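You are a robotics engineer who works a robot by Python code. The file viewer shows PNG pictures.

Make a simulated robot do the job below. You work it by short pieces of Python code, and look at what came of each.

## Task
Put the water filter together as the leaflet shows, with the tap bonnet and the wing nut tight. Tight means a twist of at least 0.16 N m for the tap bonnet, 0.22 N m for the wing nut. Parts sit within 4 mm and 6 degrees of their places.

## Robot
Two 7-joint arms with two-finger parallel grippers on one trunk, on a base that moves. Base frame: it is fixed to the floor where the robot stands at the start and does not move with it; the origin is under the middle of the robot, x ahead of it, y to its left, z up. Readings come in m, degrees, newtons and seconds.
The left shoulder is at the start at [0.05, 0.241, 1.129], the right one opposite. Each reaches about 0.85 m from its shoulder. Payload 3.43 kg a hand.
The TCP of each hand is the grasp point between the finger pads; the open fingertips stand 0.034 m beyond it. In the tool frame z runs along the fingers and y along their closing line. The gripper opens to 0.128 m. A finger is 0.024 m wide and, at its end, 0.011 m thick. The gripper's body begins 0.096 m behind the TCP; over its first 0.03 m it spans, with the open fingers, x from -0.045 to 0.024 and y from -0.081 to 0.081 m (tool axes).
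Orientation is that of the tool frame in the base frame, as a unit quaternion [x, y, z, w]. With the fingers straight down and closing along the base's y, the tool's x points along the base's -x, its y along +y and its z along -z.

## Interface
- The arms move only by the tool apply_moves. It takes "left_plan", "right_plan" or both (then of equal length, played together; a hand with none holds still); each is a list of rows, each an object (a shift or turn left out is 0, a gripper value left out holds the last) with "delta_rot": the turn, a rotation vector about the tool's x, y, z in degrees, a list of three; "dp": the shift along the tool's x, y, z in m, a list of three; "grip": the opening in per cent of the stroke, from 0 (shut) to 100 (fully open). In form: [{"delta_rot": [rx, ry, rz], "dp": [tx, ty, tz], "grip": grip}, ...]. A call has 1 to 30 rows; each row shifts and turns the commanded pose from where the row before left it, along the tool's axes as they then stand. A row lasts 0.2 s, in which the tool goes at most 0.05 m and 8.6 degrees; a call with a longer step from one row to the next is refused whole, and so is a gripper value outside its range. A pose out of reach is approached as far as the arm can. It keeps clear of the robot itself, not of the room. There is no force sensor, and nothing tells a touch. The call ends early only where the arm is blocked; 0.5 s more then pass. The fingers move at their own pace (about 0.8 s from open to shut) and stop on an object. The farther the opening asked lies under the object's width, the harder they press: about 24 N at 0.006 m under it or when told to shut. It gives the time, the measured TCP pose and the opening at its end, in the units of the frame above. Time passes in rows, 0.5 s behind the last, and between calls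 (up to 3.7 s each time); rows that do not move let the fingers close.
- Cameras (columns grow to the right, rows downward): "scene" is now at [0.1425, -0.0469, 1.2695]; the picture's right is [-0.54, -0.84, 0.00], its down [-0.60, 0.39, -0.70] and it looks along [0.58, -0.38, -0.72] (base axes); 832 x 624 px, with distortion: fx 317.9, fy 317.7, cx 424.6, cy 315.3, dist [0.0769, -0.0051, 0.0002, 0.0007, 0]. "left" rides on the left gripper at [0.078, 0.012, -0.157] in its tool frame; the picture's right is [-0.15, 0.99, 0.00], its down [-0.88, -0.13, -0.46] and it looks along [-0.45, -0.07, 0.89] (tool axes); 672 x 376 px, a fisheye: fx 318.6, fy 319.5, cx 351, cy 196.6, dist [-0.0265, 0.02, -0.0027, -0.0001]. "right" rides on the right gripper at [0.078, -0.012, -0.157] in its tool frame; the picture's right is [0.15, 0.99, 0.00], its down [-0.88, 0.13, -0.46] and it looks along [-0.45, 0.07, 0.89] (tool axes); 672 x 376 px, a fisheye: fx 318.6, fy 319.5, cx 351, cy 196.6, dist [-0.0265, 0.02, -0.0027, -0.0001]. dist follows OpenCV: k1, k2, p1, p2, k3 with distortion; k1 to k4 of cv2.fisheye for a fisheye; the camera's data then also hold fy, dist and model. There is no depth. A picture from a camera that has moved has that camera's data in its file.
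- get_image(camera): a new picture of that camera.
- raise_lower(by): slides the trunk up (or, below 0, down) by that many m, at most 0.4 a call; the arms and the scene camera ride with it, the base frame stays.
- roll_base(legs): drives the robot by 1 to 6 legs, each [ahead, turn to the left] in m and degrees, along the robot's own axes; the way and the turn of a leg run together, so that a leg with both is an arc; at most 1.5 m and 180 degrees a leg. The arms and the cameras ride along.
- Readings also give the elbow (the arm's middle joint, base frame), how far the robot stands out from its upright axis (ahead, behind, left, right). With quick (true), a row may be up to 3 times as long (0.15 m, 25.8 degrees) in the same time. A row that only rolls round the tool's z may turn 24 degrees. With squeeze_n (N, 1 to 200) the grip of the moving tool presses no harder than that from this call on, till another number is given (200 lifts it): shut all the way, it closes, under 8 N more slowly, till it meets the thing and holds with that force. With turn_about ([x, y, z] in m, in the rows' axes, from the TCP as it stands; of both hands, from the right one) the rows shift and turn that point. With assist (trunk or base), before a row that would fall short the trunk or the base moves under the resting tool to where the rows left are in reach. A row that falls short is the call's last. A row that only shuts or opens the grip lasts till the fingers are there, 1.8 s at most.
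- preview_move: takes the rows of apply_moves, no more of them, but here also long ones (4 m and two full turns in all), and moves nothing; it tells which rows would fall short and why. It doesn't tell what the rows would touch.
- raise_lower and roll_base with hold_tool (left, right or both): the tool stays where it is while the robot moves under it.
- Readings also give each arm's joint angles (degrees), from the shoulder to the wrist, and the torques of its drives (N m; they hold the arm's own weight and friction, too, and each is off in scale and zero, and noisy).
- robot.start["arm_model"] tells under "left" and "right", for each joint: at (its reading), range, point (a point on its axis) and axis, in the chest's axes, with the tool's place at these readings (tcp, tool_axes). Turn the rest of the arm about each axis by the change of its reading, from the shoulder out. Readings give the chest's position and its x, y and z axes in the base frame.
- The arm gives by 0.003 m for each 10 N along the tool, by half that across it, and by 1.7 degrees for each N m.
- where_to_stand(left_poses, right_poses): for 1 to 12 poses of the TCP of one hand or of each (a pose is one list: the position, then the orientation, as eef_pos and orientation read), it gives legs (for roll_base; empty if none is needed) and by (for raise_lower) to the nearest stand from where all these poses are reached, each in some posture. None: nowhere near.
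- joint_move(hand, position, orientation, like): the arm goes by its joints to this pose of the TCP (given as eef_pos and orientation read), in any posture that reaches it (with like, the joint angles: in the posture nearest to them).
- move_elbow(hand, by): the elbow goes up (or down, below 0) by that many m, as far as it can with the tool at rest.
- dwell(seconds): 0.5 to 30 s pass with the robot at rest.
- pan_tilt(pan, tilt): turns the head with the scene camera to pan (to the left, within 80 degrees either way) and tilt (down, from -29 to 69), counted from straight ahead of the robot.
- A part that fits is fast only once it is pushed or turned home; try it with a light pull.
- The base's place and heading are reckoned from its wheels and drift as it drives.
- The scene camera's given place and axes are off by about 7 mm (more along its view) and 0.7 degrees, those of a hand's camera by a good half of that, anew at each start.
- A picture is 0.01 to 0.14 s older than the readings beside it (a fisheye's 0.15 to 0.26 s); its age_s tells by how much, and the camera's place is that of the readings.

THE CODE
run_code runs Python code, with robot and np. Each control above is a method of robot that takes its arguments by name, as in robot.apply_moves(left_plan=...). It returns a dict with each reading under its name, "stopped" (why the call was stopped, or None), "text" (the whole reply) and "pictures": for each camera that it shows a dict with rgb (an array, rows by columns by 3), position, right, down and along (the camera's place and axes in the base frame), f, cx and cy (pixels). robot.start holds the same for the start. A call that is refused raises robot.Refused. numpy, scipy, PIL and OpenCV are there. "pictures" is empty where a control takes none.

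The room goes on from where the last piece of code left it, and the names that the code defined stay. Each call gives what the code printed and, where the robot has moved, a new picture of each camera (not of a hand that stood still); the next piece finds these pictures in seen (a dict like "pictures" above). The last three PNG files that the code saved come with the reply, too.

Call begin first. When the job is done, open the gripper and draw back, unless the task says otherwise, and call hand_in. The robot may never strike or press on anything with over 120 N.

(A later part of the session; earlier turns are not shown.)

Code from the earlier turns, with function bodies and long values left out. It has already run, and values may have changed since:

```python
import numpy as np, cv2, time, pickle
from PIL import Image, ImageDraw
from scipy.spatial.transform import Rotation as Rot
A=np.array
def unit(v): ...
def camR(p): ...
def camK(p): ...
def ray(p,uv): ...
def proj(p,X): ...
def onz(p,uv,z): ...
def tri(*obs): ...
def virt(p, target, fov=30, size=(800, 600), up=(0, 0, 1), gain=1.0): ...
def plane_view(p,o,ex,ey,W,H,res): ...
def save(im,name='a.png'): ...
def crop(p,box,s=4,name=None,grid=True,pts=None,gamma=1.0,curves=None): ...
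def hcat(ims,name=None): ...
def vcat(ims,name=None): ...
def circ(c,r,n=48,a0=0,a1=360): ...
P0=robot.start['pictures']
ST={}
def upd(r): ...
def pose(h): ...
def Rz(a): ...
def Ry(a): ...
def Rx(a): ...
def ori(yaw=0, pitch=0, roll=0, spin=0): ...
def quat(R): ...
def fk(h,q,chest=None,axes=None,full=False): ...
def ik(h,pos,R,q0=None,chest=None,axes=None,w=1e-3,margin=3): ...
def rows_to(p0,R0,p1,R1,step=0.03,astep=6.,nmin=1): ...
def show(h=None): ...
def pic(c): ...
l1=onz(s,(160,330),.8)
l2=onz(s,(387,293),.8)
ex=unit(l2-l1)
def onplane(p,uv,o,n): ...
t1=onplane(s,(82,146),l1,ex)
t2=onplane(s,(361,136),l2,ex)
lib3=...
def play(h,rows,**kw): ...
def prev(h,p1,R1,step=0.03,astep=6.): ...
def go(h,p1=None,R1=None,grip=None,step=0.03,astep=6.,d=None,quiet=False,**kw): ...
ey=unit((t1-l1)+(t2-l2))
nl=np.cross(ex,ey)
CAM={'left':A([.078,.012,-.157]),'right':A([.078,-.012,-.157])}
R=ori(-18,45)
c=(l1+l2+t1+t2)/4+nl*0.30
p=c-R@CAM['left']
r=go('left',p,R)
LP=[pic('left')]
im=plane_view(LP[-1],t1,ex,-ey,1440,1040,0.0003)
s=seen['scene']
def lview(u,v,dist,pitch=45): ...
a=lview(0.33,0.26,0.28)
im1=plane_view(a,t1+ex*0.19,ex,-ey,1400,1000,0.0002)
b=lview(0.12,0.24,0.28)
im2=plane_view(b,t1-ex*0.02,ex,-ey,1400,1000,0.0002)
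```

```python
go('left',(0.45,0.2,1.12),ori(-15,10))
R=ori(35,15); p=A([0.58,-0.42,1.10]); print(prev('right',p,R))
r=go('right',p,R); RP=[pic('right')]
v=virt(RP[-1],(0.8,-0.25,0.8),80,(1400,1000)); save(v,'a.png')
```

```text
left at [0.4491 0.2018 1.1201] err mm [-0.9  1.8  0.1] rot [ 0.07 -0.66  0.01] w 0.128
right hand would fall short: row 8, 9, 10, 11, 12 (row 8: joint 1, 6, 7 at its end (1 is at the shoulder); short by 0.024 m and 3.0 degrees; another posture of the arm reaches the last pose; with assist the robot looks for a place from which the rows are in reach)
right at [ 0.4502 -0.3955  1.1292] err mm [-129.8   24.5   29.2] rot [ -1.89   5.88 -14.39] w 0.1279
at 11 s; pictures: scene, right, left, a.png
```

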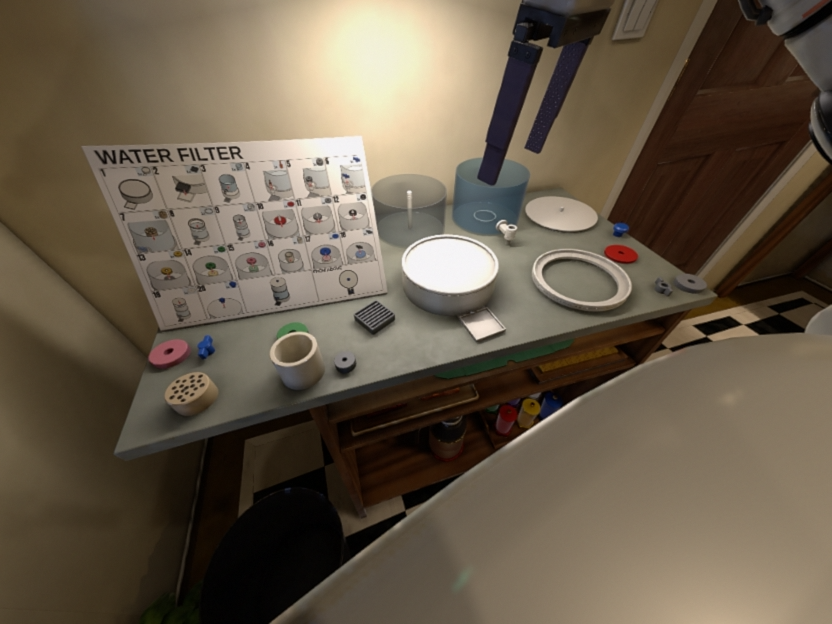

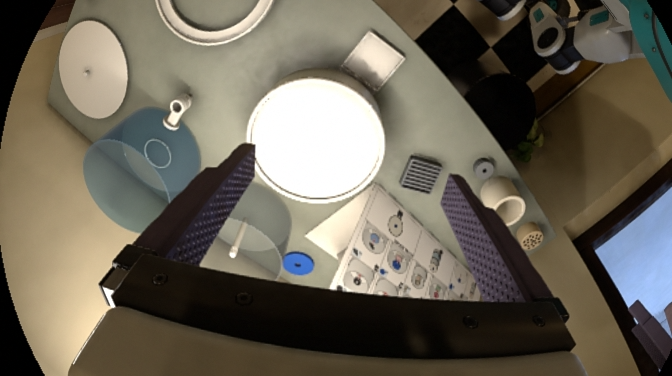

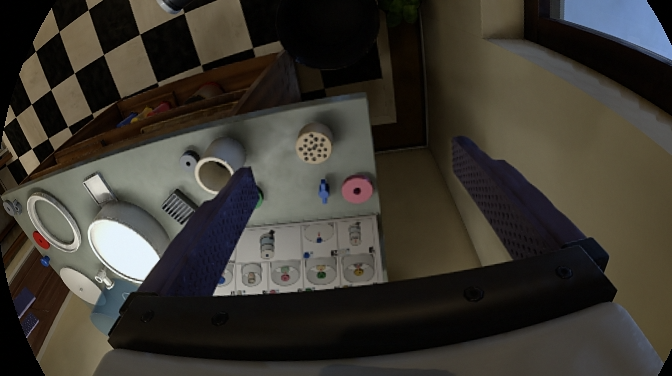

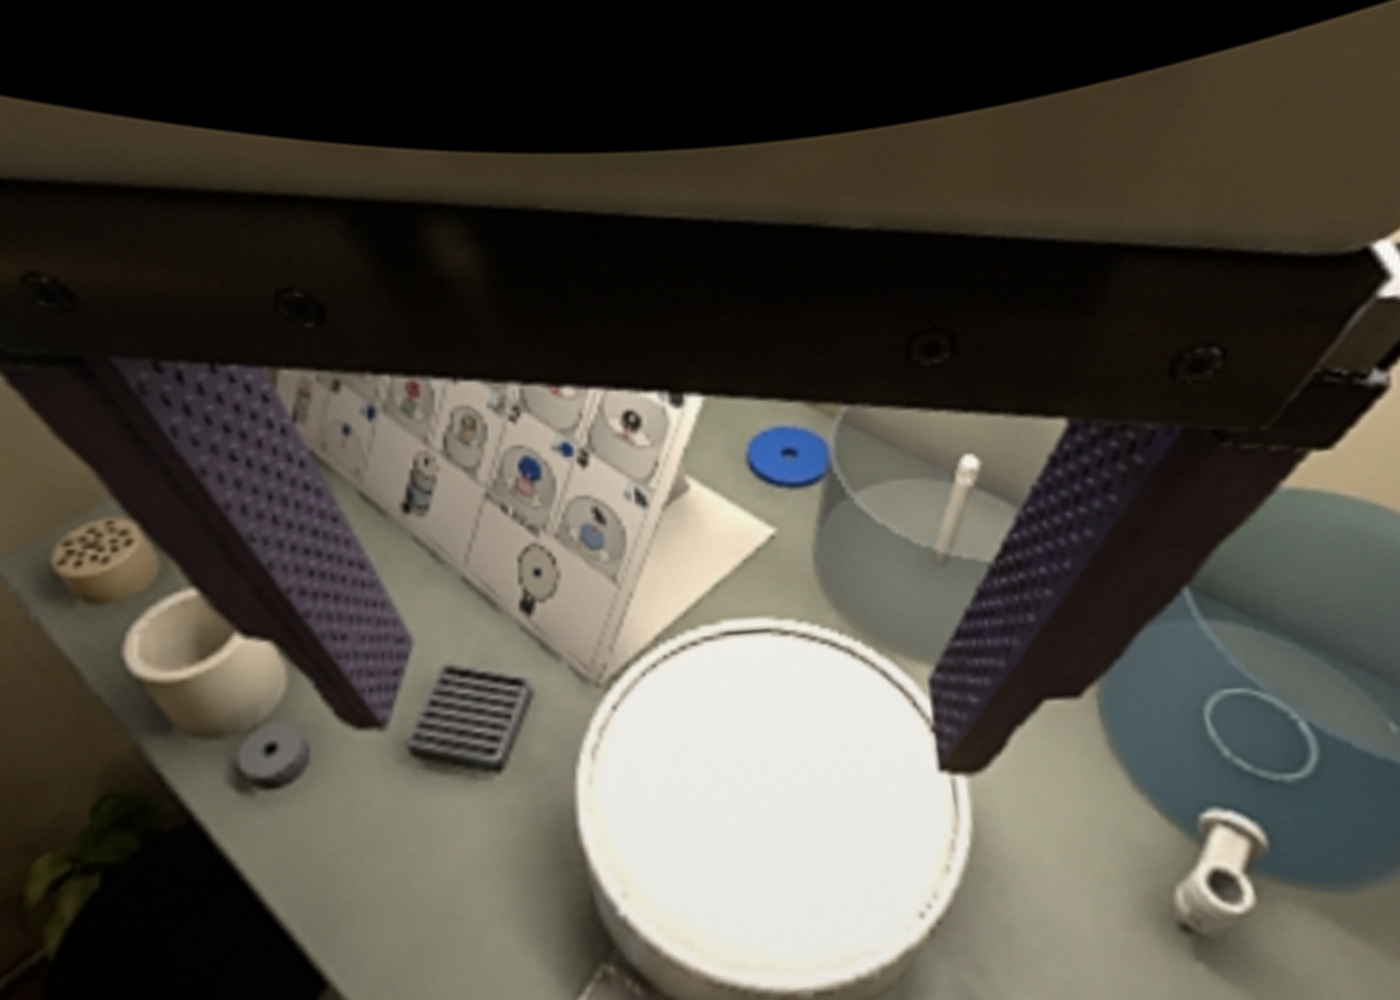

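```python
r0=P0['right']
print(onz(RP[-1],(298,263),0.82))
v=plane_view(r0,(0.7,0.6,0.1),(0,-1,0),(-1,0,0),1200,900,0.001); v=(255*(v/255.)**0.6).astype(np.uint8); save(v,'a.png')
lib4=r'''
def armgeo(h):
    p,R,pts=fk(h,robot.start['arm_model'][h]['at'],chest=np.zeros(3),axes=np.eye(3),full=True)
    return pts
def margins(h,q):
    rg=A(robot.start['arm_model'][h]['range']); return np.minimum(q-rg[:,0],rg[:,1]-q)
def iks(h,pos,R,n=24,chest=None,axes=None,seed=0):
    rg=A(robot.start['arm_model'][h]['range']); rs=np.random.RandomState(seed); out=[]
    for i in range(n):
        q,e=ik(h,A(pos,float),R,rg[:,0]+rs.rand(7)*(rg[:,1]-rg[:,0]),chest,axes)
        if e<1:
            el=fk(h,q,chest,axes,True)[2][3]; out.append((margins(h,q).min(),q,el))
    out.sort(key=lambda o:-o[0]); return out
'''
open('lib4.py','w').write(lib4); exec(lib4)
show()
for h in('left','right'):
    print(fk(h,np.zeros(7),np.zeros(3),np.eye(3),True))
for o in iks('right',(0.58,-0.42,1.10),ori(35,15)): print(round(o[0]),o[1].round(0),o[2].round(2))
```

```text
[ 0.8563 -0.303   0.82  ]
left p [0.4495 0.2014 1.1202] z [ 0.171 -0.04  -0.984] y [0.256 0.967 0.005] w 0.128 q [116.2, 44.5, -82.7, 99.8, -73.6, 104.3, -136.1]
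right p [ 0.4502 -0.3955  1.1292] z [ 0.139  0.072 -0.988] y [-0.351  0.936  0.019] w 0.1279 q [-65.3, 115.8, 100.5, 87.8, -79.0, 113.9, -172.5]
(array([ 0.05  ,  0.2414, -0.846 ]), array([[-1.    , -0.0001, -0.0002],
       [-0.0001,  1.    ,  0.0001],
       [ 0.0002,  0.0001, -1.    ]]), array([[ 0.05  ,  0.1768,  0.    ],
       [ 0.05  ,  0.2412,  0.    ],
       [ 0.05  ,  0.2411, -0.093 ],
       [ 0.07  ,  0.2412, -0.31  ],
       [ 0.05  ,  0.2412, -0.406 ],
       [ 0.05  ,  0.2413, -0.61  ],
       [ 0.05  ,  0.2413, -0.665 ]]))
(array([ 0.05  , -0.2409, -0.846 ]), array([[-1.    ,  0.0001,  0.    ],
       [ 0.0001,  1.    ,  0.0001],
       [-0.    ,  0.0001, -1.    ]]), array([[ 0.05  , -0.1767,  0.    ],
       [ 0.05  , -0.2411,  0.    ],
       [ 0.05  , -0.241 , -0.0931],
       [ 0.07  , -0.241 , -0.31  ],
       [ 0.0499, -0.2411, -0.406 ],
       [ 0.05  , -0.241 , -0.61  ],
       [ 0.05  , -0.241 , -0.665 ]]))
22 [124.  -1. 115.  54.  64.  91. 100.] [ 0.31 -0.25  1.3 ]
18 [ 119.   -3.  103.   54. -105.  -97.  -82.] [ 0.32 -0.24  1.27]
17 [114.  49. -93.  54. -79.  98. 152.] [ 0.25 -0.46  1.22]
11 [106.  48. -77.  54. -89. 104. 153.] [ 0.26 -0.46  1.19]
10 [-48. 137.  46.  54. 129. -86. -34.] [ 0.23 -0.44  1.28]
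8 [ 108.   -4.   81.   54.  -84. -107.  -83.] [ 0.34 -0.24  1.23]
6 [-44. 141.  33.  54. 139. -82. -37.] [ 0.23 -0.43  1.3 ]
5 [-43. 142.  30.  54. 142. -81. -38.] [ 0.23 -0.43  1.3 ]
3 [  95.   45.  -52.   54.   74. -112.  -28.] [ 0.28 -0.45  1.16]
3 [ 104.   -3.   72.   54.  -74. -112.  -82.] [ 0.35 -0.25  1.21]
3 [  95.   45.  -52.   54.   74. -112.  -28.] [ 0.28 -0.45  1.16]
3 [  95.   45.  -52.   54.   74. -112.  -28.] [ 0.28 -0.45  1.16]
3 [-41. 144.  24.  54. -32.  79. 139.] [ 0.23 -0.42  1.31]
3 [104.  -3.  72.  54. 106. 112.  98.] [ 0.35 -0.25  1.21]
3 [104.  -3.  72.  54. 106. 112.  98.] [ 0.35 -0.25  1.21]
3 [  95.   45.  -52.   54.   74. -112.  -28.] [ 0.28 -0.45  1.16]
at 11 s; pictures: a.png
```

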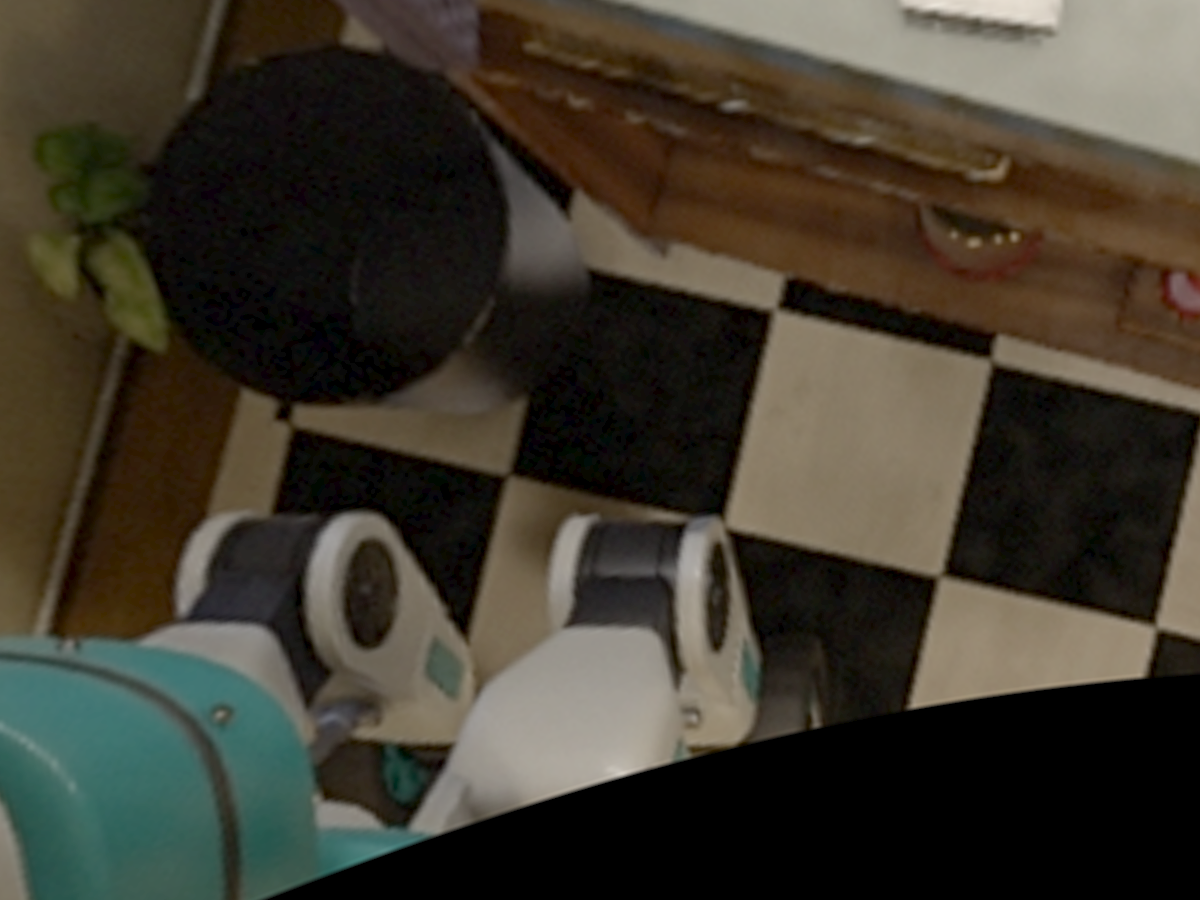

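```python
go('right',(0.32,-0.42,1.18),ori(-15,0)); show('right')
sol=iks('right',(0.34,-0.42,1.18),ori(-15,0),n=30)
for o in sol: print(round(o[0]),o[1].round(0),o[2].round(2))
ims=[]
for pan,tilt in((-78,40),(60,40)):
    r=upd(robot.pan_tilt(pan=pan,tilt=tilt)); ims.append(pic('scene')['rgb'])
hcat(ims,'a.png')
r=upd(robot.pan_tilt(pan=-30,tilt=45))
```

```text
right at [ 0.3192 -0.415   1.1784] err mm [-0.8  5.  -1.6] rot [ 0.18 -0.37  0.07] w 0.1279
right p [ 0.3192 -0.415   1.1784] z [ 0.006  0.003 -1.   ] y [0.258 0.966 0.005] w 0.1279 q [-1.6, 115.8, 35.9, 98.5, -55.9, 115.4, -139.8]
14 [   5.  133.   12.   94.  135. -101.   27.] [ 0.05 -0.46  1.34]
11 [  6. 136.  10.  94. 137. -99.  25.] [ 0.05 -0.46  1.35]
10 [  6. 137.   8.  94. 139. -98.  23.] [ 0.05 -0.45  1.36]
9 [   2.  127.   21.   94.  -50.  106. -149.] [ 0.06 -0.49  1.32]
7 [159. -16. 121.  94.  27.  88. 138.] [ 0.17 -0.17  1.41]
7 [   0.  124.   25.   94.  -52.  108. -147.] [ 0.07 -0.49  1.31]
6 [  -1.  123.   27.   94.  127. -109.   34.] [ 0.07 -0.5   1.31]
5 [165. -11. 130.  94.  18.  85. 146.] [ 0.14 -0.2   1.42]
5 [  6. 142.   2.  94. 143. -95.  19.] [ 0.04 -0.43  1.38]
3 [  -4.  120.   33.   94.  -55.  112. -144.] [ 0.08 -0.5   1.29]
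3 [150. -20. 110.  94.  35.  93. 130.] [ 0.2  -0.15  1.38]
3 [  -4.  120.   33.   94.  -55.  112. -144.] [ 0.08 -0.5   1.29]
3 [  -4.  120.   33.   94.  125. -112.   36.] [ 0.08 -0.5   1.29]
3 [  -4.  120.   33.   94.  125. -112.   36.] [ 0.08 -0.5   1.29]
3 [  -4.  120.   33.   94.  125. -112.   36.] [ 0.08 -0.5   1.29]
at 19 s; pictures: scene, right, a.png
```

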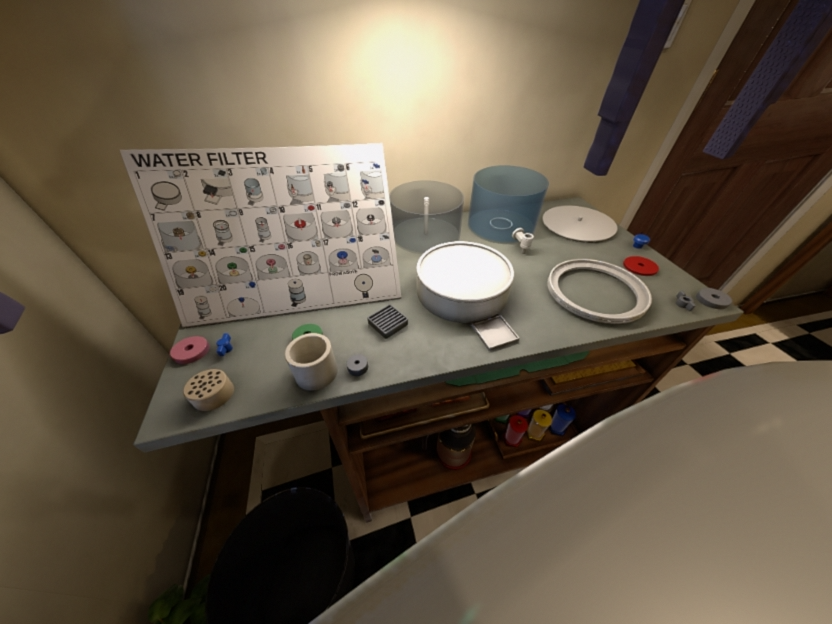

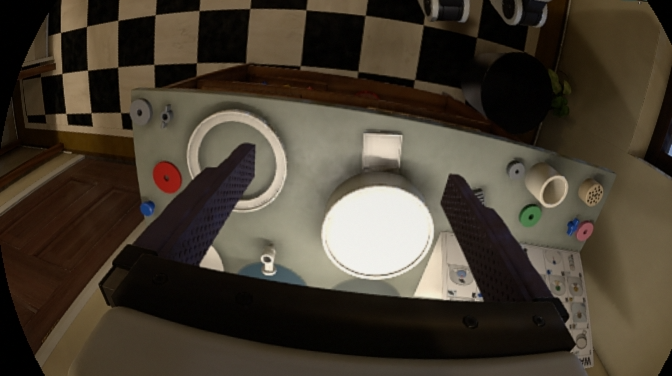

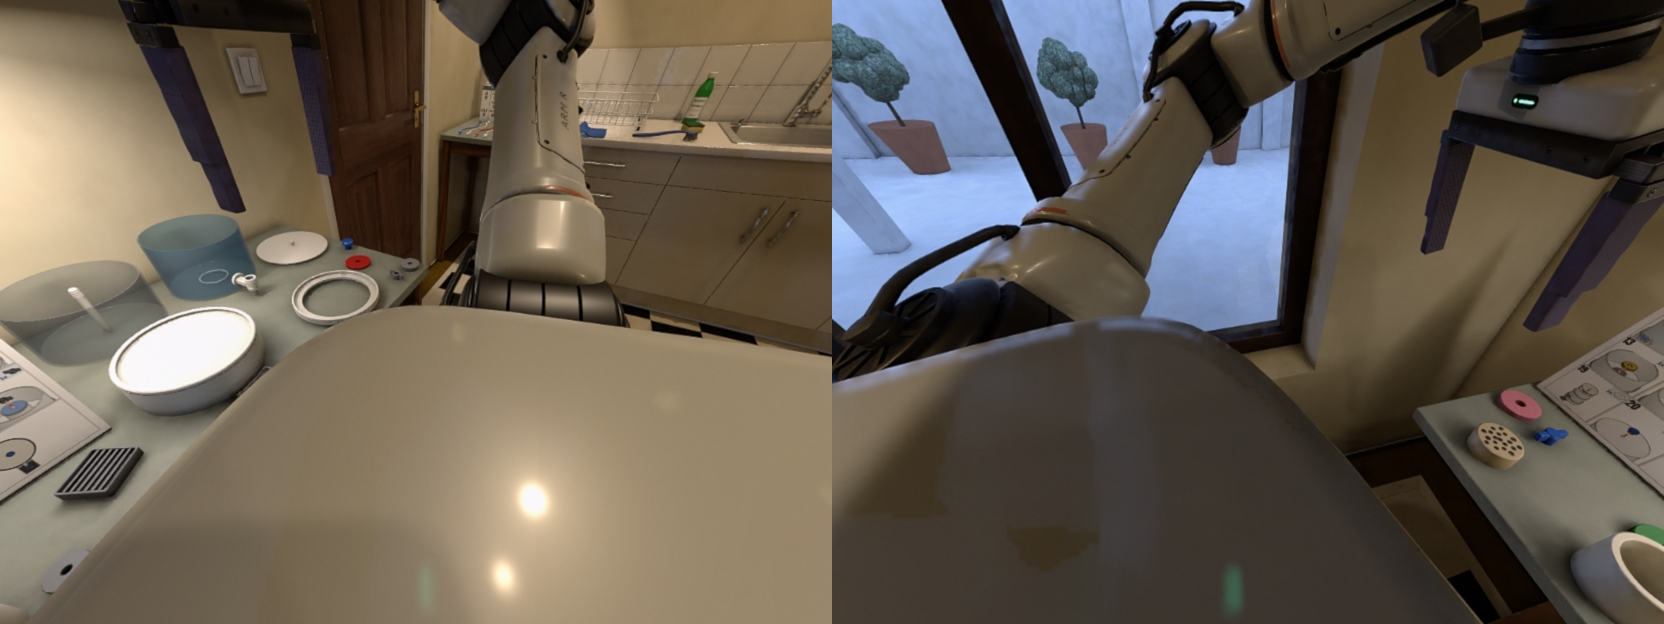

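```python
go('left',(0.36,0.2,1.12),ori(-15,10))
r=upd(robot.raise_lower(by=0.08)); show()
r=upd(robot.roll_base(legs=[[0,-90],[0.235,0],[0,74.4]])); print(r['text'])
r=upd(robot.pan_tilt(pan=0,tilt=45))
```

```text
left at [0.3585 0.201  1.1192] err mm [-1.5  1.  -0.8] rot [-0.11 -0.16  0.23] w 0.128
left p [0.3585 0.2019 1.1998] z [ 0.169 -0.046 -0.985] y [ 0.255  0.967 -0.001] w 0.128 q [120.8, 52.1, -79.4, 117.5, -64.0, 104.9, -123.8]
right p [ 0.3193 -0.4164  1.258 ] z [ 0.002  0.004 -1.   ] y [0.256 0.967 0.004] w 0.1279 q [-0.8, 116.5, 34.5, 98.3, -55.5, 115.0, -140.4]
time: 31.1
left_eef_pos: [0.4082, -0.1609, 1.2001]
left_orientation: [0.287, 0.954, -0.027, 0.084]
left_width: 0.128
left_joint angles: [120.7, 52.0, -79.2, 117.4, -64.0, 105.0, -123.8]
left_joint torques: [12.4, -4.23, 5.11, -3.22, -0.09, 0.18, -0.02]
left_elbow: [0.3674, 0.1363, 1.316]
right_eef_pos: [0.1739, -0.7341, 1.2589]
right_orientation: [0.285, 0.959, 0.001, 0.002]
right_width: 0.1279
right_joint angles: [-0.8, 116.6, 34.5, 98.3, -55.4, 115.0, -140.4]
right_joint torques: [4.65, 12.07, 3.28, -1.34, -0.02, 0.02, -0.01]
right_elbow: [-0.0958, -0.7474, 1.3567]
trunk travel left (down, up): [-0.379, 0.022]
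robot x, y, heading: [0.0042, -0.236, -18.5]
stands out: [0.394, 0.28, 0.537, 0.583]
chest position: [0.0043, -0.2388, 1.2081]
chest axes: [[0.9484, -0.3171, 0.0], [0.3171, 0.9484, -0.0002], [0.0001, 0.0001, 1.0]]
head pan, tilt: [-30.1, 45.0]
at 32 s; pictures: scene, right, left
```

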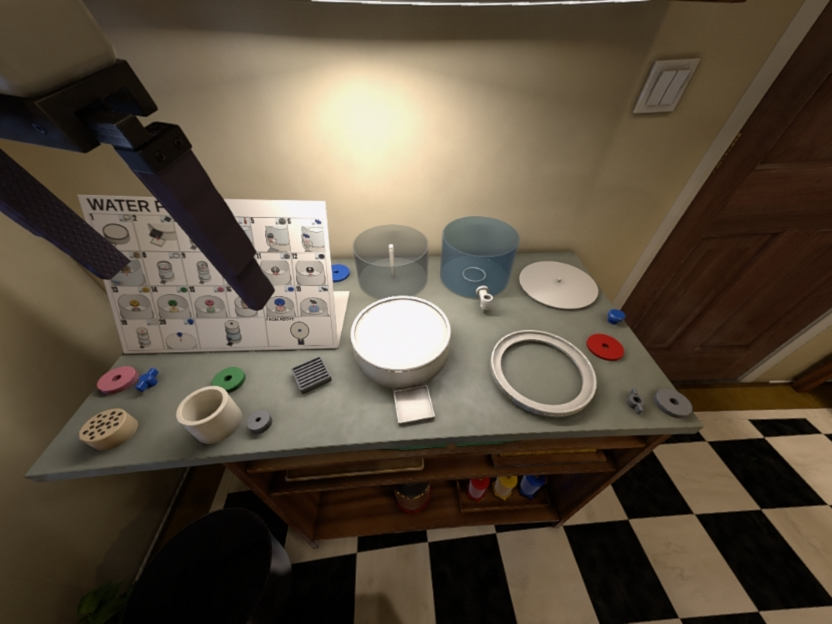

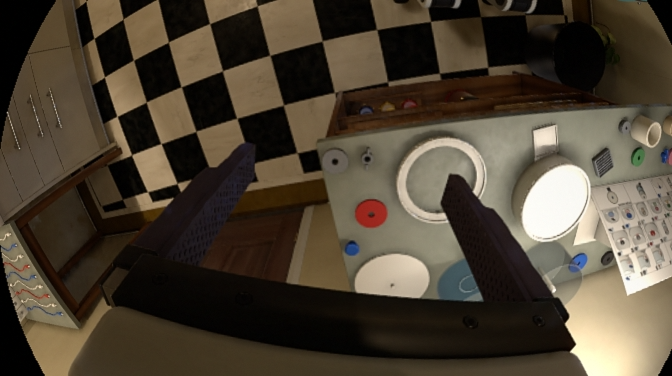

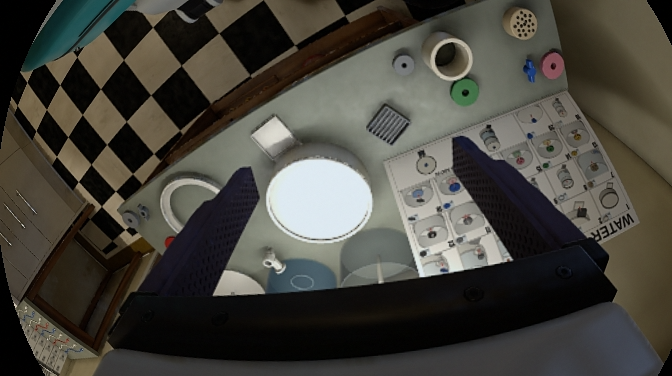

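```python
s1=pic('scene')
for z in(0.79,0.80,0.81):
    a=onz(s1,(26,474),z); b=onz(s1,(702,425),z); print(z,a,b,np.linalg.norm(a-b),np.degrees(np.arctan2(*( (a-b)[[1,0]] )))-90)
upd(robot.pan_tilt(pan=0,tilt=5)); s2=pic('scene'); save(s2,'a.png')
upd(robot.pan_tilt(pan=0,tilt=45))
```

```text
0.79 [0.55   0.2339 0.79  ] [ 0.267  -0.8453  0.79  ] 1.1157034805881247 -14.696722923628244
0.8 [0.5429 0.2246 0.8   ] [ 0.2649 -0.8354  0.8   ] 1.0957873170645953 -14.696722923628244
0.81 [0.5358 0.2153 0.81  ] [ 0.2629 -0.8254  0.81  ] 1.0758711535410654 -14.696722923628244
at 35 s; pictures: scene, a.png
```

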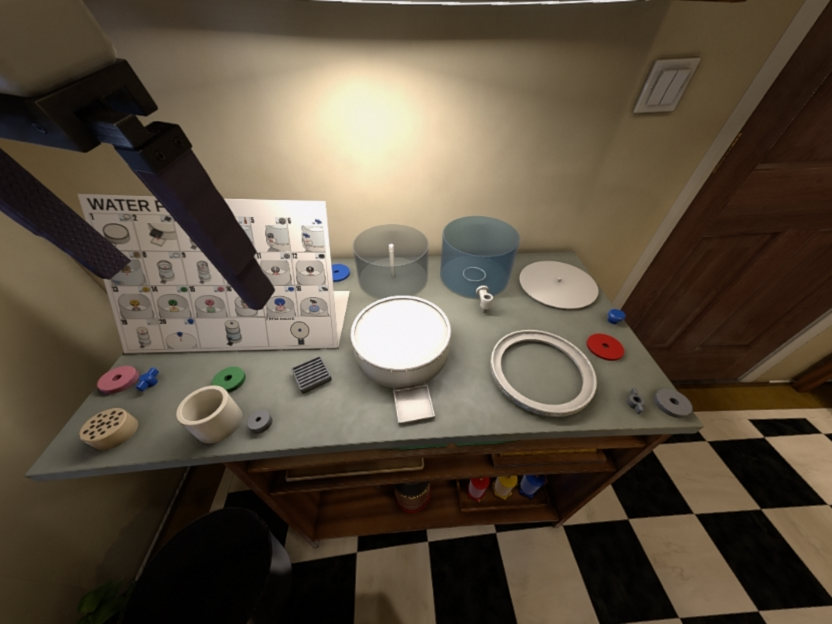

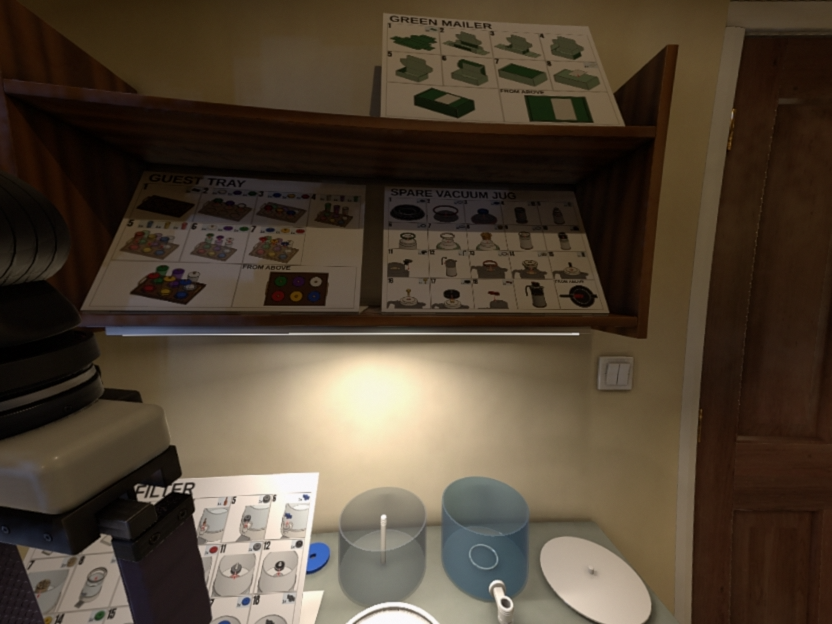

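```python
lib5=r'''
WF={'yaw':0.,'t':np.zeros(3)}   # W = Rz(yaw) @ odom + t
def wp(p): return Rz(WF['yaw'])@A(p,float)+WF['t']
def op(p): return Rz(-WF['yaw'])@(A(p,float)-WF['t'])
def oq(R): return quat(Rz(-WF['yaw'])@R)
RAW={}
def refresh():
    Rw=Rz(WF['yaw'])
    for k,v in RAW.items():
        if k.endswith('_eef_pos') or k.endswith('_elbow') or k=='chest position': ST[k]=wp(v)
        elif k.endswith('_orientation'): ST[k]=quat(Rw@Rot.from_quat(v).as_matrix())
        elif k=='chest axes': ST[k]=A(v)@Rw.T
        elif k=='robot x, y, heading': ST['base']=np.r_[wp([v[0],v[1],0])[:2],v[2]+WF['yaw']]
        else: ST[k]=v
def upd(r):
    for k,v in r.items():
        if k not in('pictures','text','arm_model'): RAW[k]=v
    refresh(); ST['last']=r
    return r
def wpic(p):
    p=dict(p); Rw=Rz(WF['yaw'])
    p['position']=wp(p['position'])
    for k in('right','down','along'): p[k]=Rw@A(p[k])
    return p
def pic(c):
    r=robot.get_image(camera=c)
    for k,v in r.items():
        if k not in('pictures','text','stopped'): RAW[k]=v
    refresh()
    p=wpic(r['pictures'][c]); p['cam']=c
    if c!='scene': p['tcp']=pose(c); p['w']=ST[c+'_width']
    p['raw']=(p['position'].copy(),camR(p))
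    if 'calib' in globals(): calib(p)
    return p
def jmove(h,p,R,like=None):
    kw={} if like is None else {'like':[float(x) for x in like]}
    r=upd(robot.joint_move(hand=h,position=[float(x) for x in op(p)],orientation=oq(R),**kw))
    if r['stopped']: print('STOPPED',r['stopped'])
    show(h); return r
def extra(r):
    # lines of a reply that are not plain readings
    return [l for l in r['text'].split('\n') if l.split(':')[0] not in r and 'joints allow' not in l]
'''
open('lib5.py','w').write(lib5); exec(lib5)
a=onz(s1,(26,474),.8)
WF['yaw']=14.7; WF['t']=A([0,0.585,0.8])-Rz(14.7)@a
upd(robot.get_image(camera='scene')); print(ST['base'])
s1=wpic(s1); s2=wpic(s2)
r=upd(robot.roll_base(legs=[[0,3.8],[0.13,0]])); print(ST['base'],extra(r))
upd(robot.pan_tilt(pan=0,tilt=5)); s3=pic('scene'); save(s3,'a.png')
upd(robot.pan_tilt(pan=0,tilt=45)); s4=pic('scene')
print(onz(s4,(416,312),0.8))
```

```text
Traceback (most recent call last):
  File "code12", line 48, in <module>
    upd(robot.get_image(camera='scene')); print(ST['base'])
                                                ~~^^^^^^^^
KeyError: 'base'
at 35 s; pictures: none, as the robot has not moved
```

```python
print(RAW.keys())
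upd(robot.pan_tilt(pan=0,tilt=45)); print(ST['base'])
s1=wpic(s1); s2=wpic(s2)
r=upd(robot.roll_base(legs=[[0,3.8],[0.13,0]])); print(ST['base'],extra(r))
upd(robot.pan_tilt(pan=0,tilt=5)); s3=pic('scene'); save(s3,'a.png')
upd(robot.pan_tilt(pan=0,tilt=45)); s4=pic('scene')
```

```text
dict_keys(['stopped', 'taken'])
[-0.4042  0.0028 -3.8   ]
[-0.2845 -0.0006  0.2   ] []
at 46 s; pictures: scene, right, left, a.png
```

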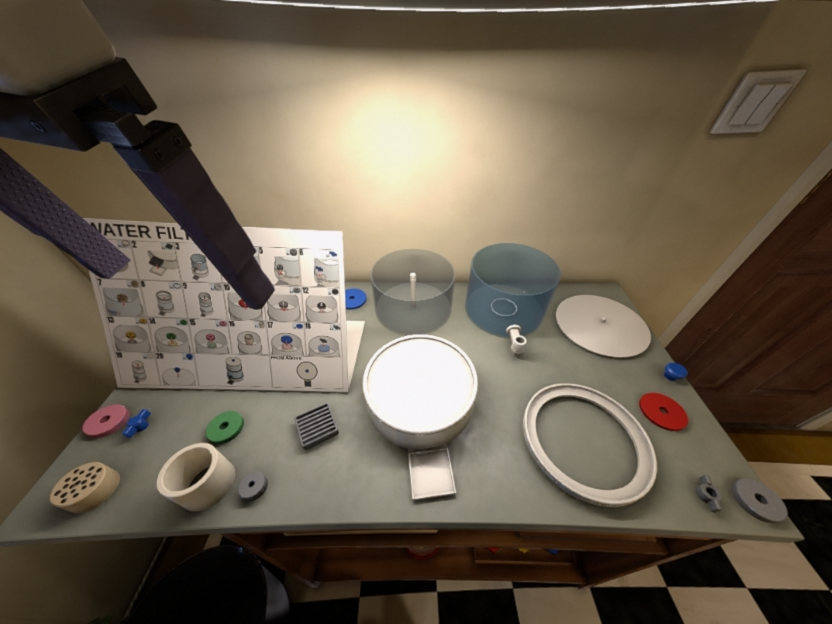

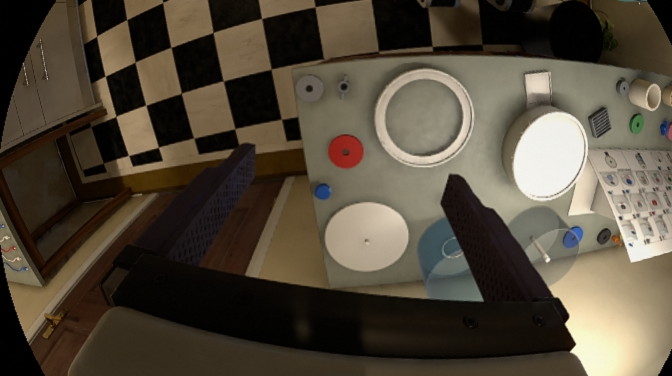

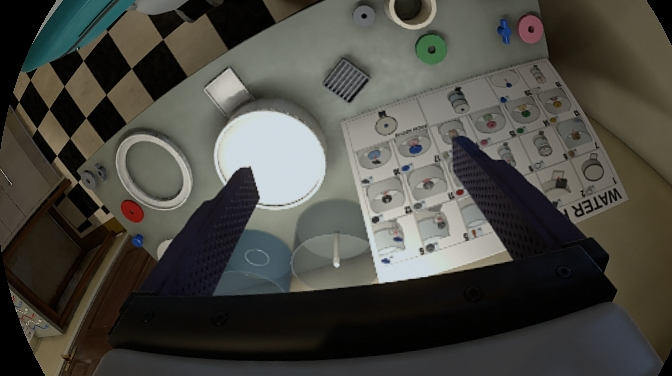

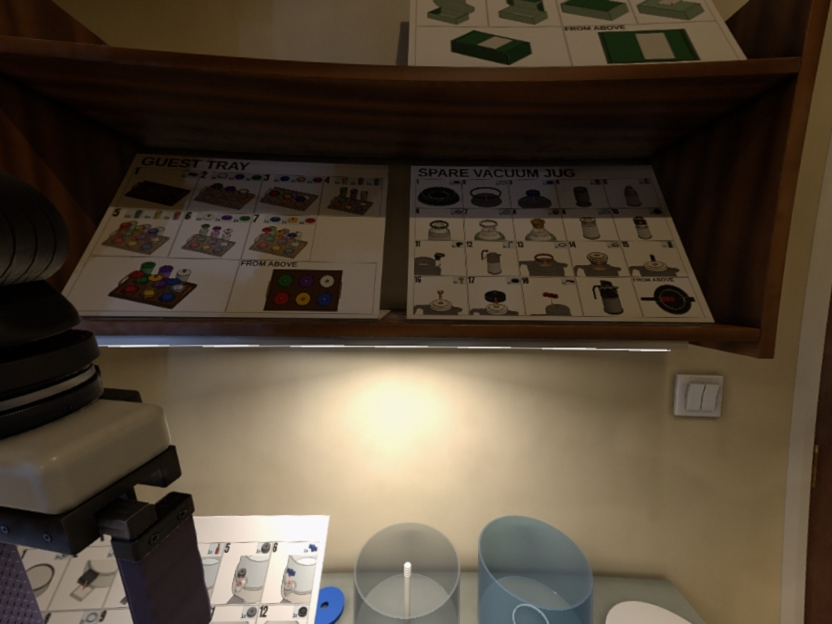

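```python
print('shelf corner',tri((s2,(645,337)),(s3,(772,357))))
print('lamp end',tri((s2,(579,334)),(s3,(671,350))))
print('leaflet2 corner',tri((s2,(608,313)),(s3,(714,321))))
print('leaf top right',tri((s1,(326,201)),(s4,(343,231))))
print('leaf top left',tri((s1,(78,195)),(s4,(85,219))))
print('leaf bot right',tri((s1,(334,348)),(s4,(347,391))))
print('leaf bot left',tri((s1,(123,353)),(s4,(117,388))))
print('corner',tri((s1,(702,425)),(s4,(803,537))))
def topview(p,z,x0=0.62,y0=0.65,W=1250,H=700,res=0.001,name=None,gamma=1):
    im=plane_view(p,(x0,y0,z),(0,-1,0),(-1,0,0),W,H,res)
    if gamma!=1: im=(255*(im/255.)**gamma).astype(np.uint8)
    im=Image.fromarray(im); d=ImageDraw.Draw(im)
    st=0.05 if res>=0.0005 else (0.01 if res<=0.00021 else 0.02)
    for x in np.arange(np.ceil((x0-H*res)/st),x0/st)*st:
        Y=(x0-x)/res; d.line([(0,Y),(8,Y)],fill=(255,255,0)); d.text((10,Y-5),'%.2f'%x,fill=(255,255,0))
    for y in np.arange(np.ceil((y0-W*res)/st),y0/st)*st:
        X=(y0-y)/res; d.line([(X,0),(X,8)],fill=(255,255,0)); d.text((X-12,10),'%.2f'%y,fill=(255,255,0))
    if name: im.save(name)
    return im
rp=pic('right')
vcat([topview(s4,0.8),topview(rp,0.8)],'a.png')
show()
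```

```text
shelf corner (array([ 0.3185, -0.4405,  1.3277]), [0.4, 0.5])
lamp end (array([ 0.3299, -0.3299,  1.3325]), [0.1, 0.2])
leaflet2 corner (array([ 0.3331, -0.3828,  1.371 ]), [0.3, 0.5])
leaf top right (array([0.3468, 0.1376, 1.0725]), [0.2, 0.2])
leaf top left (array([0.3959, 0.5826, 1.0583]), [4.0, 4.2])
leaf bot right (array([0.2075, 0.1553, 0.807 ]), [1.3, 1.4])
leaf bot left (array([0.2038, 0.5505, 0.8336]), [0.6, 0.6])
corner (array([-0.0001, -0.5104,  0.8002]), [0.1, 0.1])
left p [0.0735 0.2034 1.2001] z [ 0.167 -0.046 -0.985] y [ 0.252  0.968 -0.002] w 0.128 q [120.8, 52.1, -79.1, 117.4, -64.0, 105.0, -123.8]
right p [ 0.037  -0.4153  1.2583] z [ 0.004  0.002 -1.   ] y [0.25  0.968 0.003] w 0.1279 q [-0.8, 116.6, 34.6, 98.3, -55.4, 115.0, -140.4]
at 46 s; pictures: a.png
```

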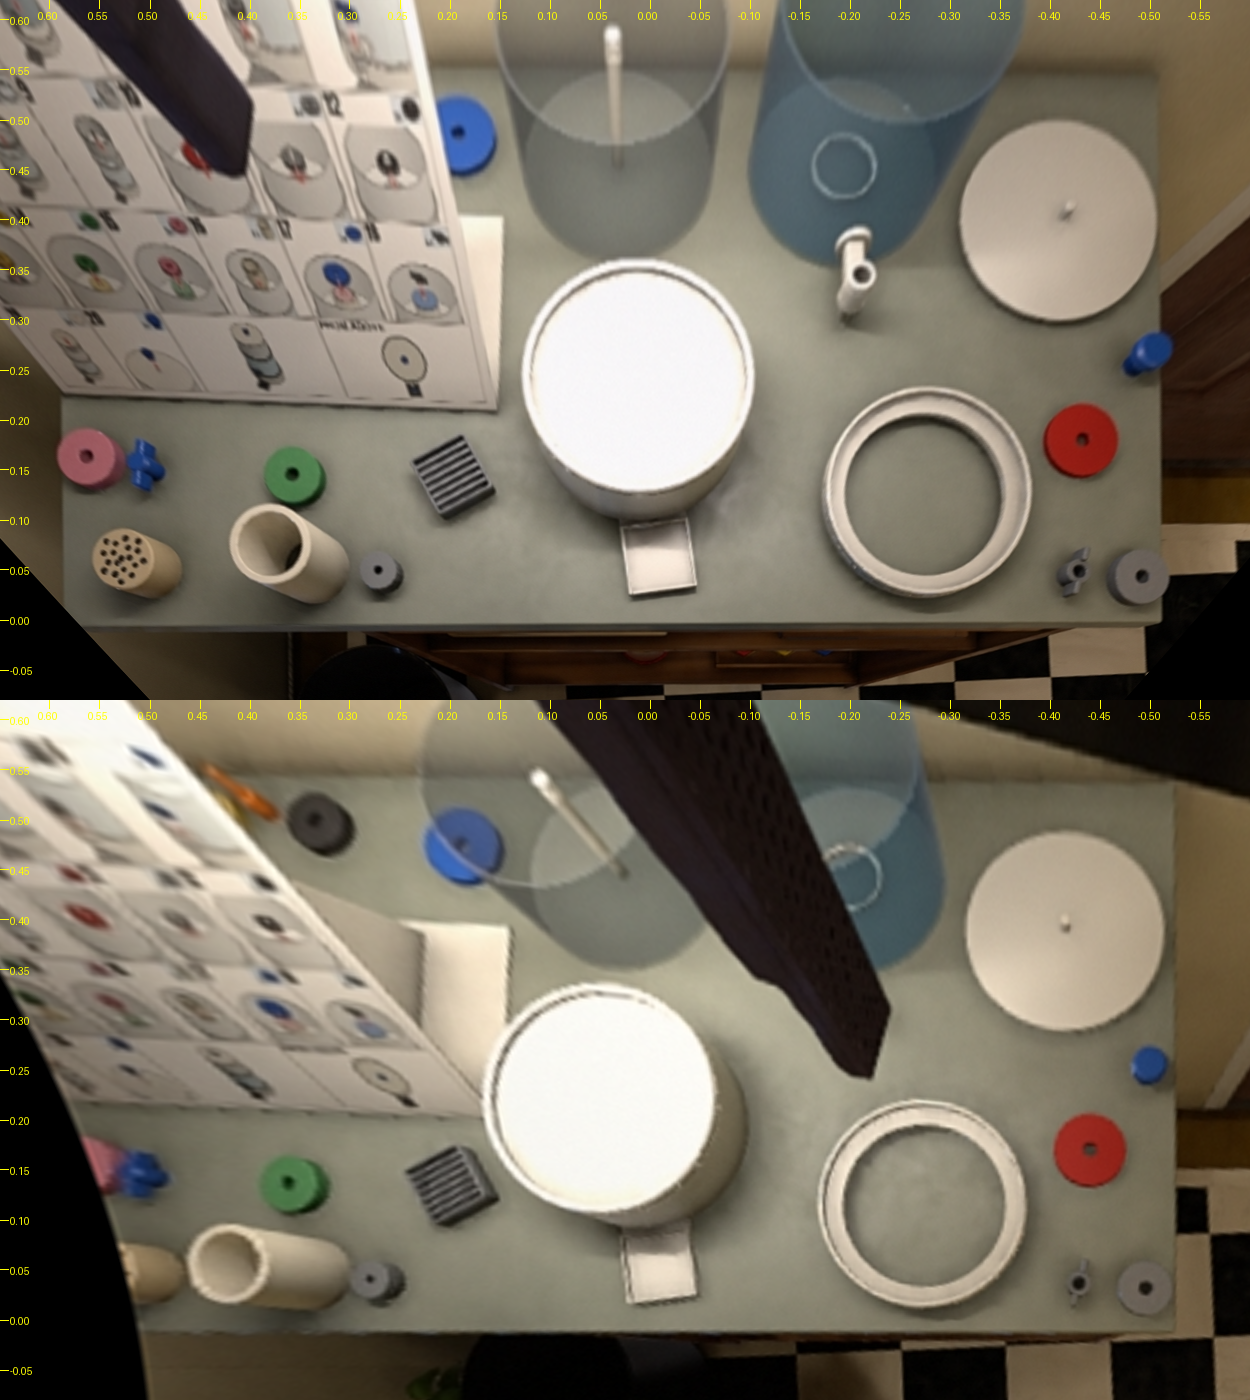

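```python
for yaw in(-90,-45,0,45,90):
    sol=iks('right',(0.10,-0.38,0.97),ori(yaw,0),n=20)
    print('yaw',yaw)
    last=None
    for o in sol[:6]: print('  ',round(o[0]),o[1].round(0),o[2].round(2))
print(prev('right',(0.10,-0.38,0.97),ori(0,0)))
```

```text
yaw -90
   23 [ 81.  79. -80. 115.  89. -92. 126.] [-0.15 -0.54  1.2 ]
   21 [ 68.  78. -65. 115. -93.  94. -54.] [-0.15 -0.54  1.18]
   17 [ 55.  77. -51. 115. -95.  98. -54.] [-0.15 -0.54  1.17]
   16 [-50. 105.  44. 115. -84.  80. -54.] [-0.15 -0.54  1.26]
   11 [-26. 136.  -0. 115. 123. -48. 114.] [-0.12 -0.46  1.4 ]
   4 [  32.   66.  -20.  115. -103.  111.  -56.] [-0.15 -0.52  1.1 ]
yaw -45
   26 [ -40.  108.   32.  115.  -81.   76. -100.] [-0.15 -0.53  1.28]
   23 [ 80.  79. -79. 115. -91.  92. -99.] [-0.15 -0.54  1.2 ]
   23 [ 78.  79. -77. 115. -91.  92. -99.] [-0.15 -0.54  1.2 ]
   14 [-26. 133.   2. 115. 120. -50.  70.] [-0.12 -0.47  1.39]
   12 [ 130.   75. -135.  115.  -84.   80.  -99.] [-0.15 -0.54  1.25]
   3 [  31.   65.  -18.  115.   76. -112.   78.] [-0.14 -0.52  1.1 ]
yaw 0
   29 [-29. 118.  15. 115. 106. -65.  32.] [-0.14 -0.51  1.33]
   22 [  76.   79.  -74.  115.  -92.   93. -144.] [-0.15 -0.54  1.19]
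   6 [  34.   68.  -23.  115.   78. -109.   34.] [-0.15 -0.52  1.11]
   3 [  31.   65.  -18.  115. -104.  112. -147.] [-0.14 -0.52  1.1 ]
   3 [ 127.  -20.  132.  115. -116.  -54.  -73.] [ 0.01 -0.15  1.37]
   3 [137. -10. 144. 115.  48.  42. 117.] [-0.01 -0.2   1.42]
yaw 45
   29 [-35. 112.  24. 115. 101. -72. -11.] [-0.15 -0.53  1.3 ]
   29 [-33. 113.  21. 115. 103. -70. -11.] [-0.15 -0.52  1.31]
   14 [  45.   74.  -39.  115.   83. -101.  -10.] [-0.15 -0.53  1.15]
   4 [  31.   65.  -19.  115.   76. -111.  -11.] [-0.14 -0.52  1.1 ]
   3 [ 127.  -20.  132.  115. -116.  -54. -118.] [ 0.01 -0.15  1.37]
   3 [127. -20. 132. 115.  64.  54.  62.] [ 0.01 -0.15  1.37]
yaw 90
   28 [-38. 109.  29. 115. 100. -74. -55.] [-0.15 -0.53  1.28]
   24 [ 83.  79. -82. 115. -91.  91. 126.] [-0.15 -0.54  1.2 ]
   12 [ 42.  73. -34. 115. -98. 103. 125.] [-0.15 -0.53  1.14]
   10 [-26. 137.  -1. 115. -56.  47. 113.] [-0.12 -0.45  1.4 ]
   8 [132. -15. 138. 115.  58.  48.  21.] [ 0.   -0.17  1.4 ]
   6 [  33.   67.  -22.  115.   78. -109.  -56.] [-0.15 -0.52  1.11]
every row is in reach
at 46 s; pictures: scene
```

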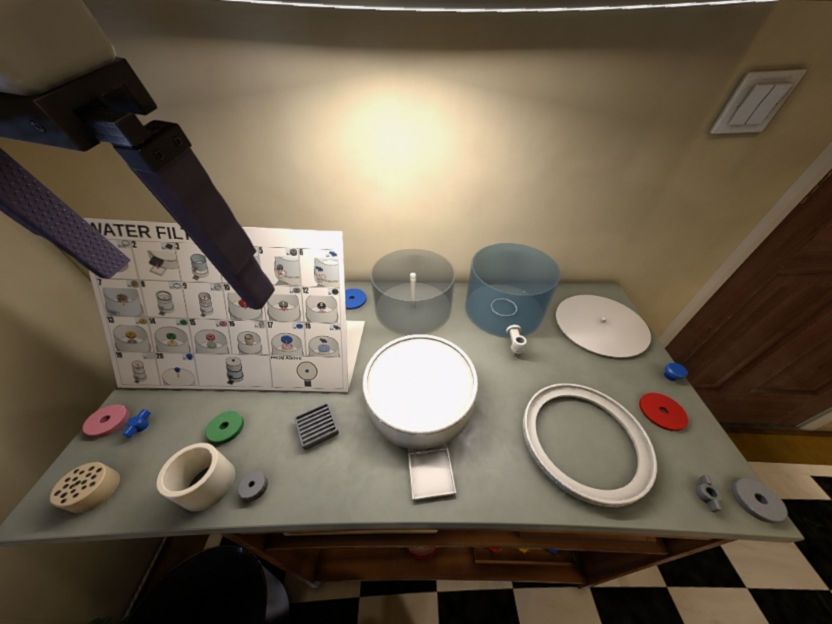

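```python
go('right',(0.06,-0.42,1.05),ori(0,0)); show('right')
q,e=ik('right',A((0.10,-0.38,1.02)),ori(0,0),[85,70,-80,110,88,-93,36]); print(q,e)
try:
    r=jmove('right',(0.10,-0.38,1.02),ori(0,0),like=q); print(extra(r))
except robot.Refused as ex_: print('refused',ex_)
```

```text
right at [ 0.0589 -0.4212  1.0499] err mm [-1.1 -1.2 -0.1] rot [ 0.13 -0.1  -0.12] w 0.1279
right p [ 0.0589 -0.4212  1.0499] z [ 0.002  0.002 -1.   ] y [0.002 1.    0.002] w 0.1279 q [2.6, 98.2, 7.3, 117.4, -78.0, 94.8, -151.5]
[ 87.5298  78.355  -77.9276 114.2036  93.52   -99.0142  36.31  ] 3.032069227175513e-06
right p [ 0.0989 -0.3801  1.0188] z [ 0.  0. -1.] y [0. 1. 0.] w 0.1279 q [77.3, 77.9, -66.9, 114.5, 92.1, -100.9, 36.5]
[]
at 54 s; pictures: scene, right
```

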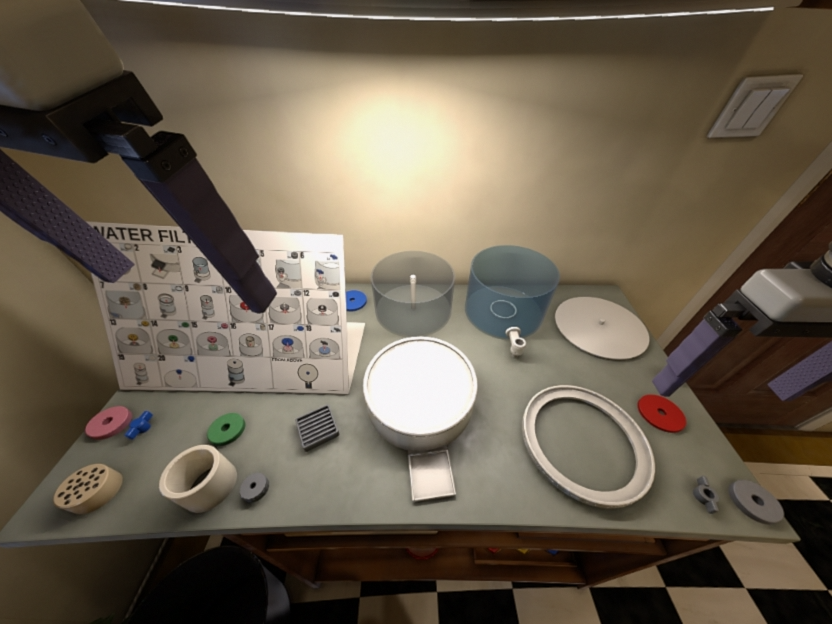

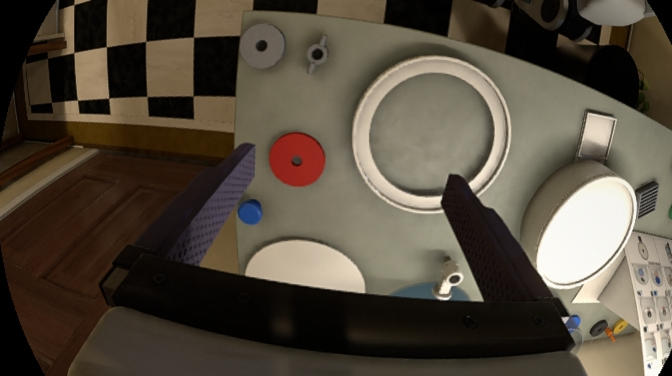

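```python
RV=[pic('right')]
views=[((0.17,-0.43,0.89),ori(0,0)),((0.09,-0.45,0.89),ori(0,15)),((0.12,-0.43,0.92),ori(-50,10)),((0.10,-0.44,0.90),ori(-95,0)),
       ((0.14,-0.40,0.96),ori(-30,-10,10)),((0.11,-0.42,0.90),ori(45,10)),((0.11,-0.45,0.90),ori(90,0)),((0.10,-0.43,0.93),ori(150,-5)),((0.15,-0.38,0.97),ori(70,5,-10)),((0.2,-0.4,0.93),ori(0,25))]
for p,R in views:
    r=go('right',p,R); e=extra(r)
    if e: print(e)
    robot.dwell(seconds=0.5); upd(robot.dwell(seconds=0.5)); RV.append(pic('right'))
show('right')
vcat([hcat([v['rgb'] for v in RV[i:i+3]]) for i in (1,4,7)],'a.png')
```

```text
right at [ 0.1715 -0.429   0.8905] err mm [1.5 1.  0.5] rot [0.11 0.01 0.11] w 0.1279
right at [ 0.0883 -0.4508  0.891 ] err mm [-1.7 -0.8  1. ] rot [-0.15  0.03 -0.04] w 0.1279
right at [ 0.1212 -0.4297  0.9201] err mm [1.2 0.3 0.1] rot [ 0.31 -0.02  0.05] w 0.1279
right at [ 0.0996 -0.4403  0.8984] err mm [-0.4 -0.3 -1.6] rot [-0.16 -0.01 -0.34] w 0.1279
right at [ 0.1403 -0.3989  0.962 ] err mm [0.3 1.1 2. ] rot [0.12 0.29 0.08] w 0.1279
right at [ 0.1103 -0.4213  0.8984] err mm [ 0.3 -1.3 -1.6] rot [0.05 0.17 0.1 ] w 0.1279
right at [ 0.1082 -0.4491  0.901 ] err mm [-1.8  0.9  1. ] rot [-0.03 -0.41 -0.  ] w 0.1279
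right at [ 0.1015 -0.4295  0.9281] err mm [ 1.5  0.5 -1.9] rot [ 0.41 -0.02  0.01] w 0.1279
right at [ 0.15   -0.3782  0.9718] err mm [0.  1.8 1.8] rot [-0.1  -0.09  0.21] w 0.1279
right at [ 0.1989 -0.4017  0.9304] err mm [-1.1 -1.7  0.4] rot [-0.12  0.17 -0.27] w 0.1279
right p [ 0.1989 -0.402   0.9306] z [ 0.419 -0.001 -0.908] y [ 0.     1.    -0.001] w 0.1279 q [48.2, 78.4, -56.3, 111.7, 65.9, -65.1, 35.2]
at 87 s; pictures: scene, right
```

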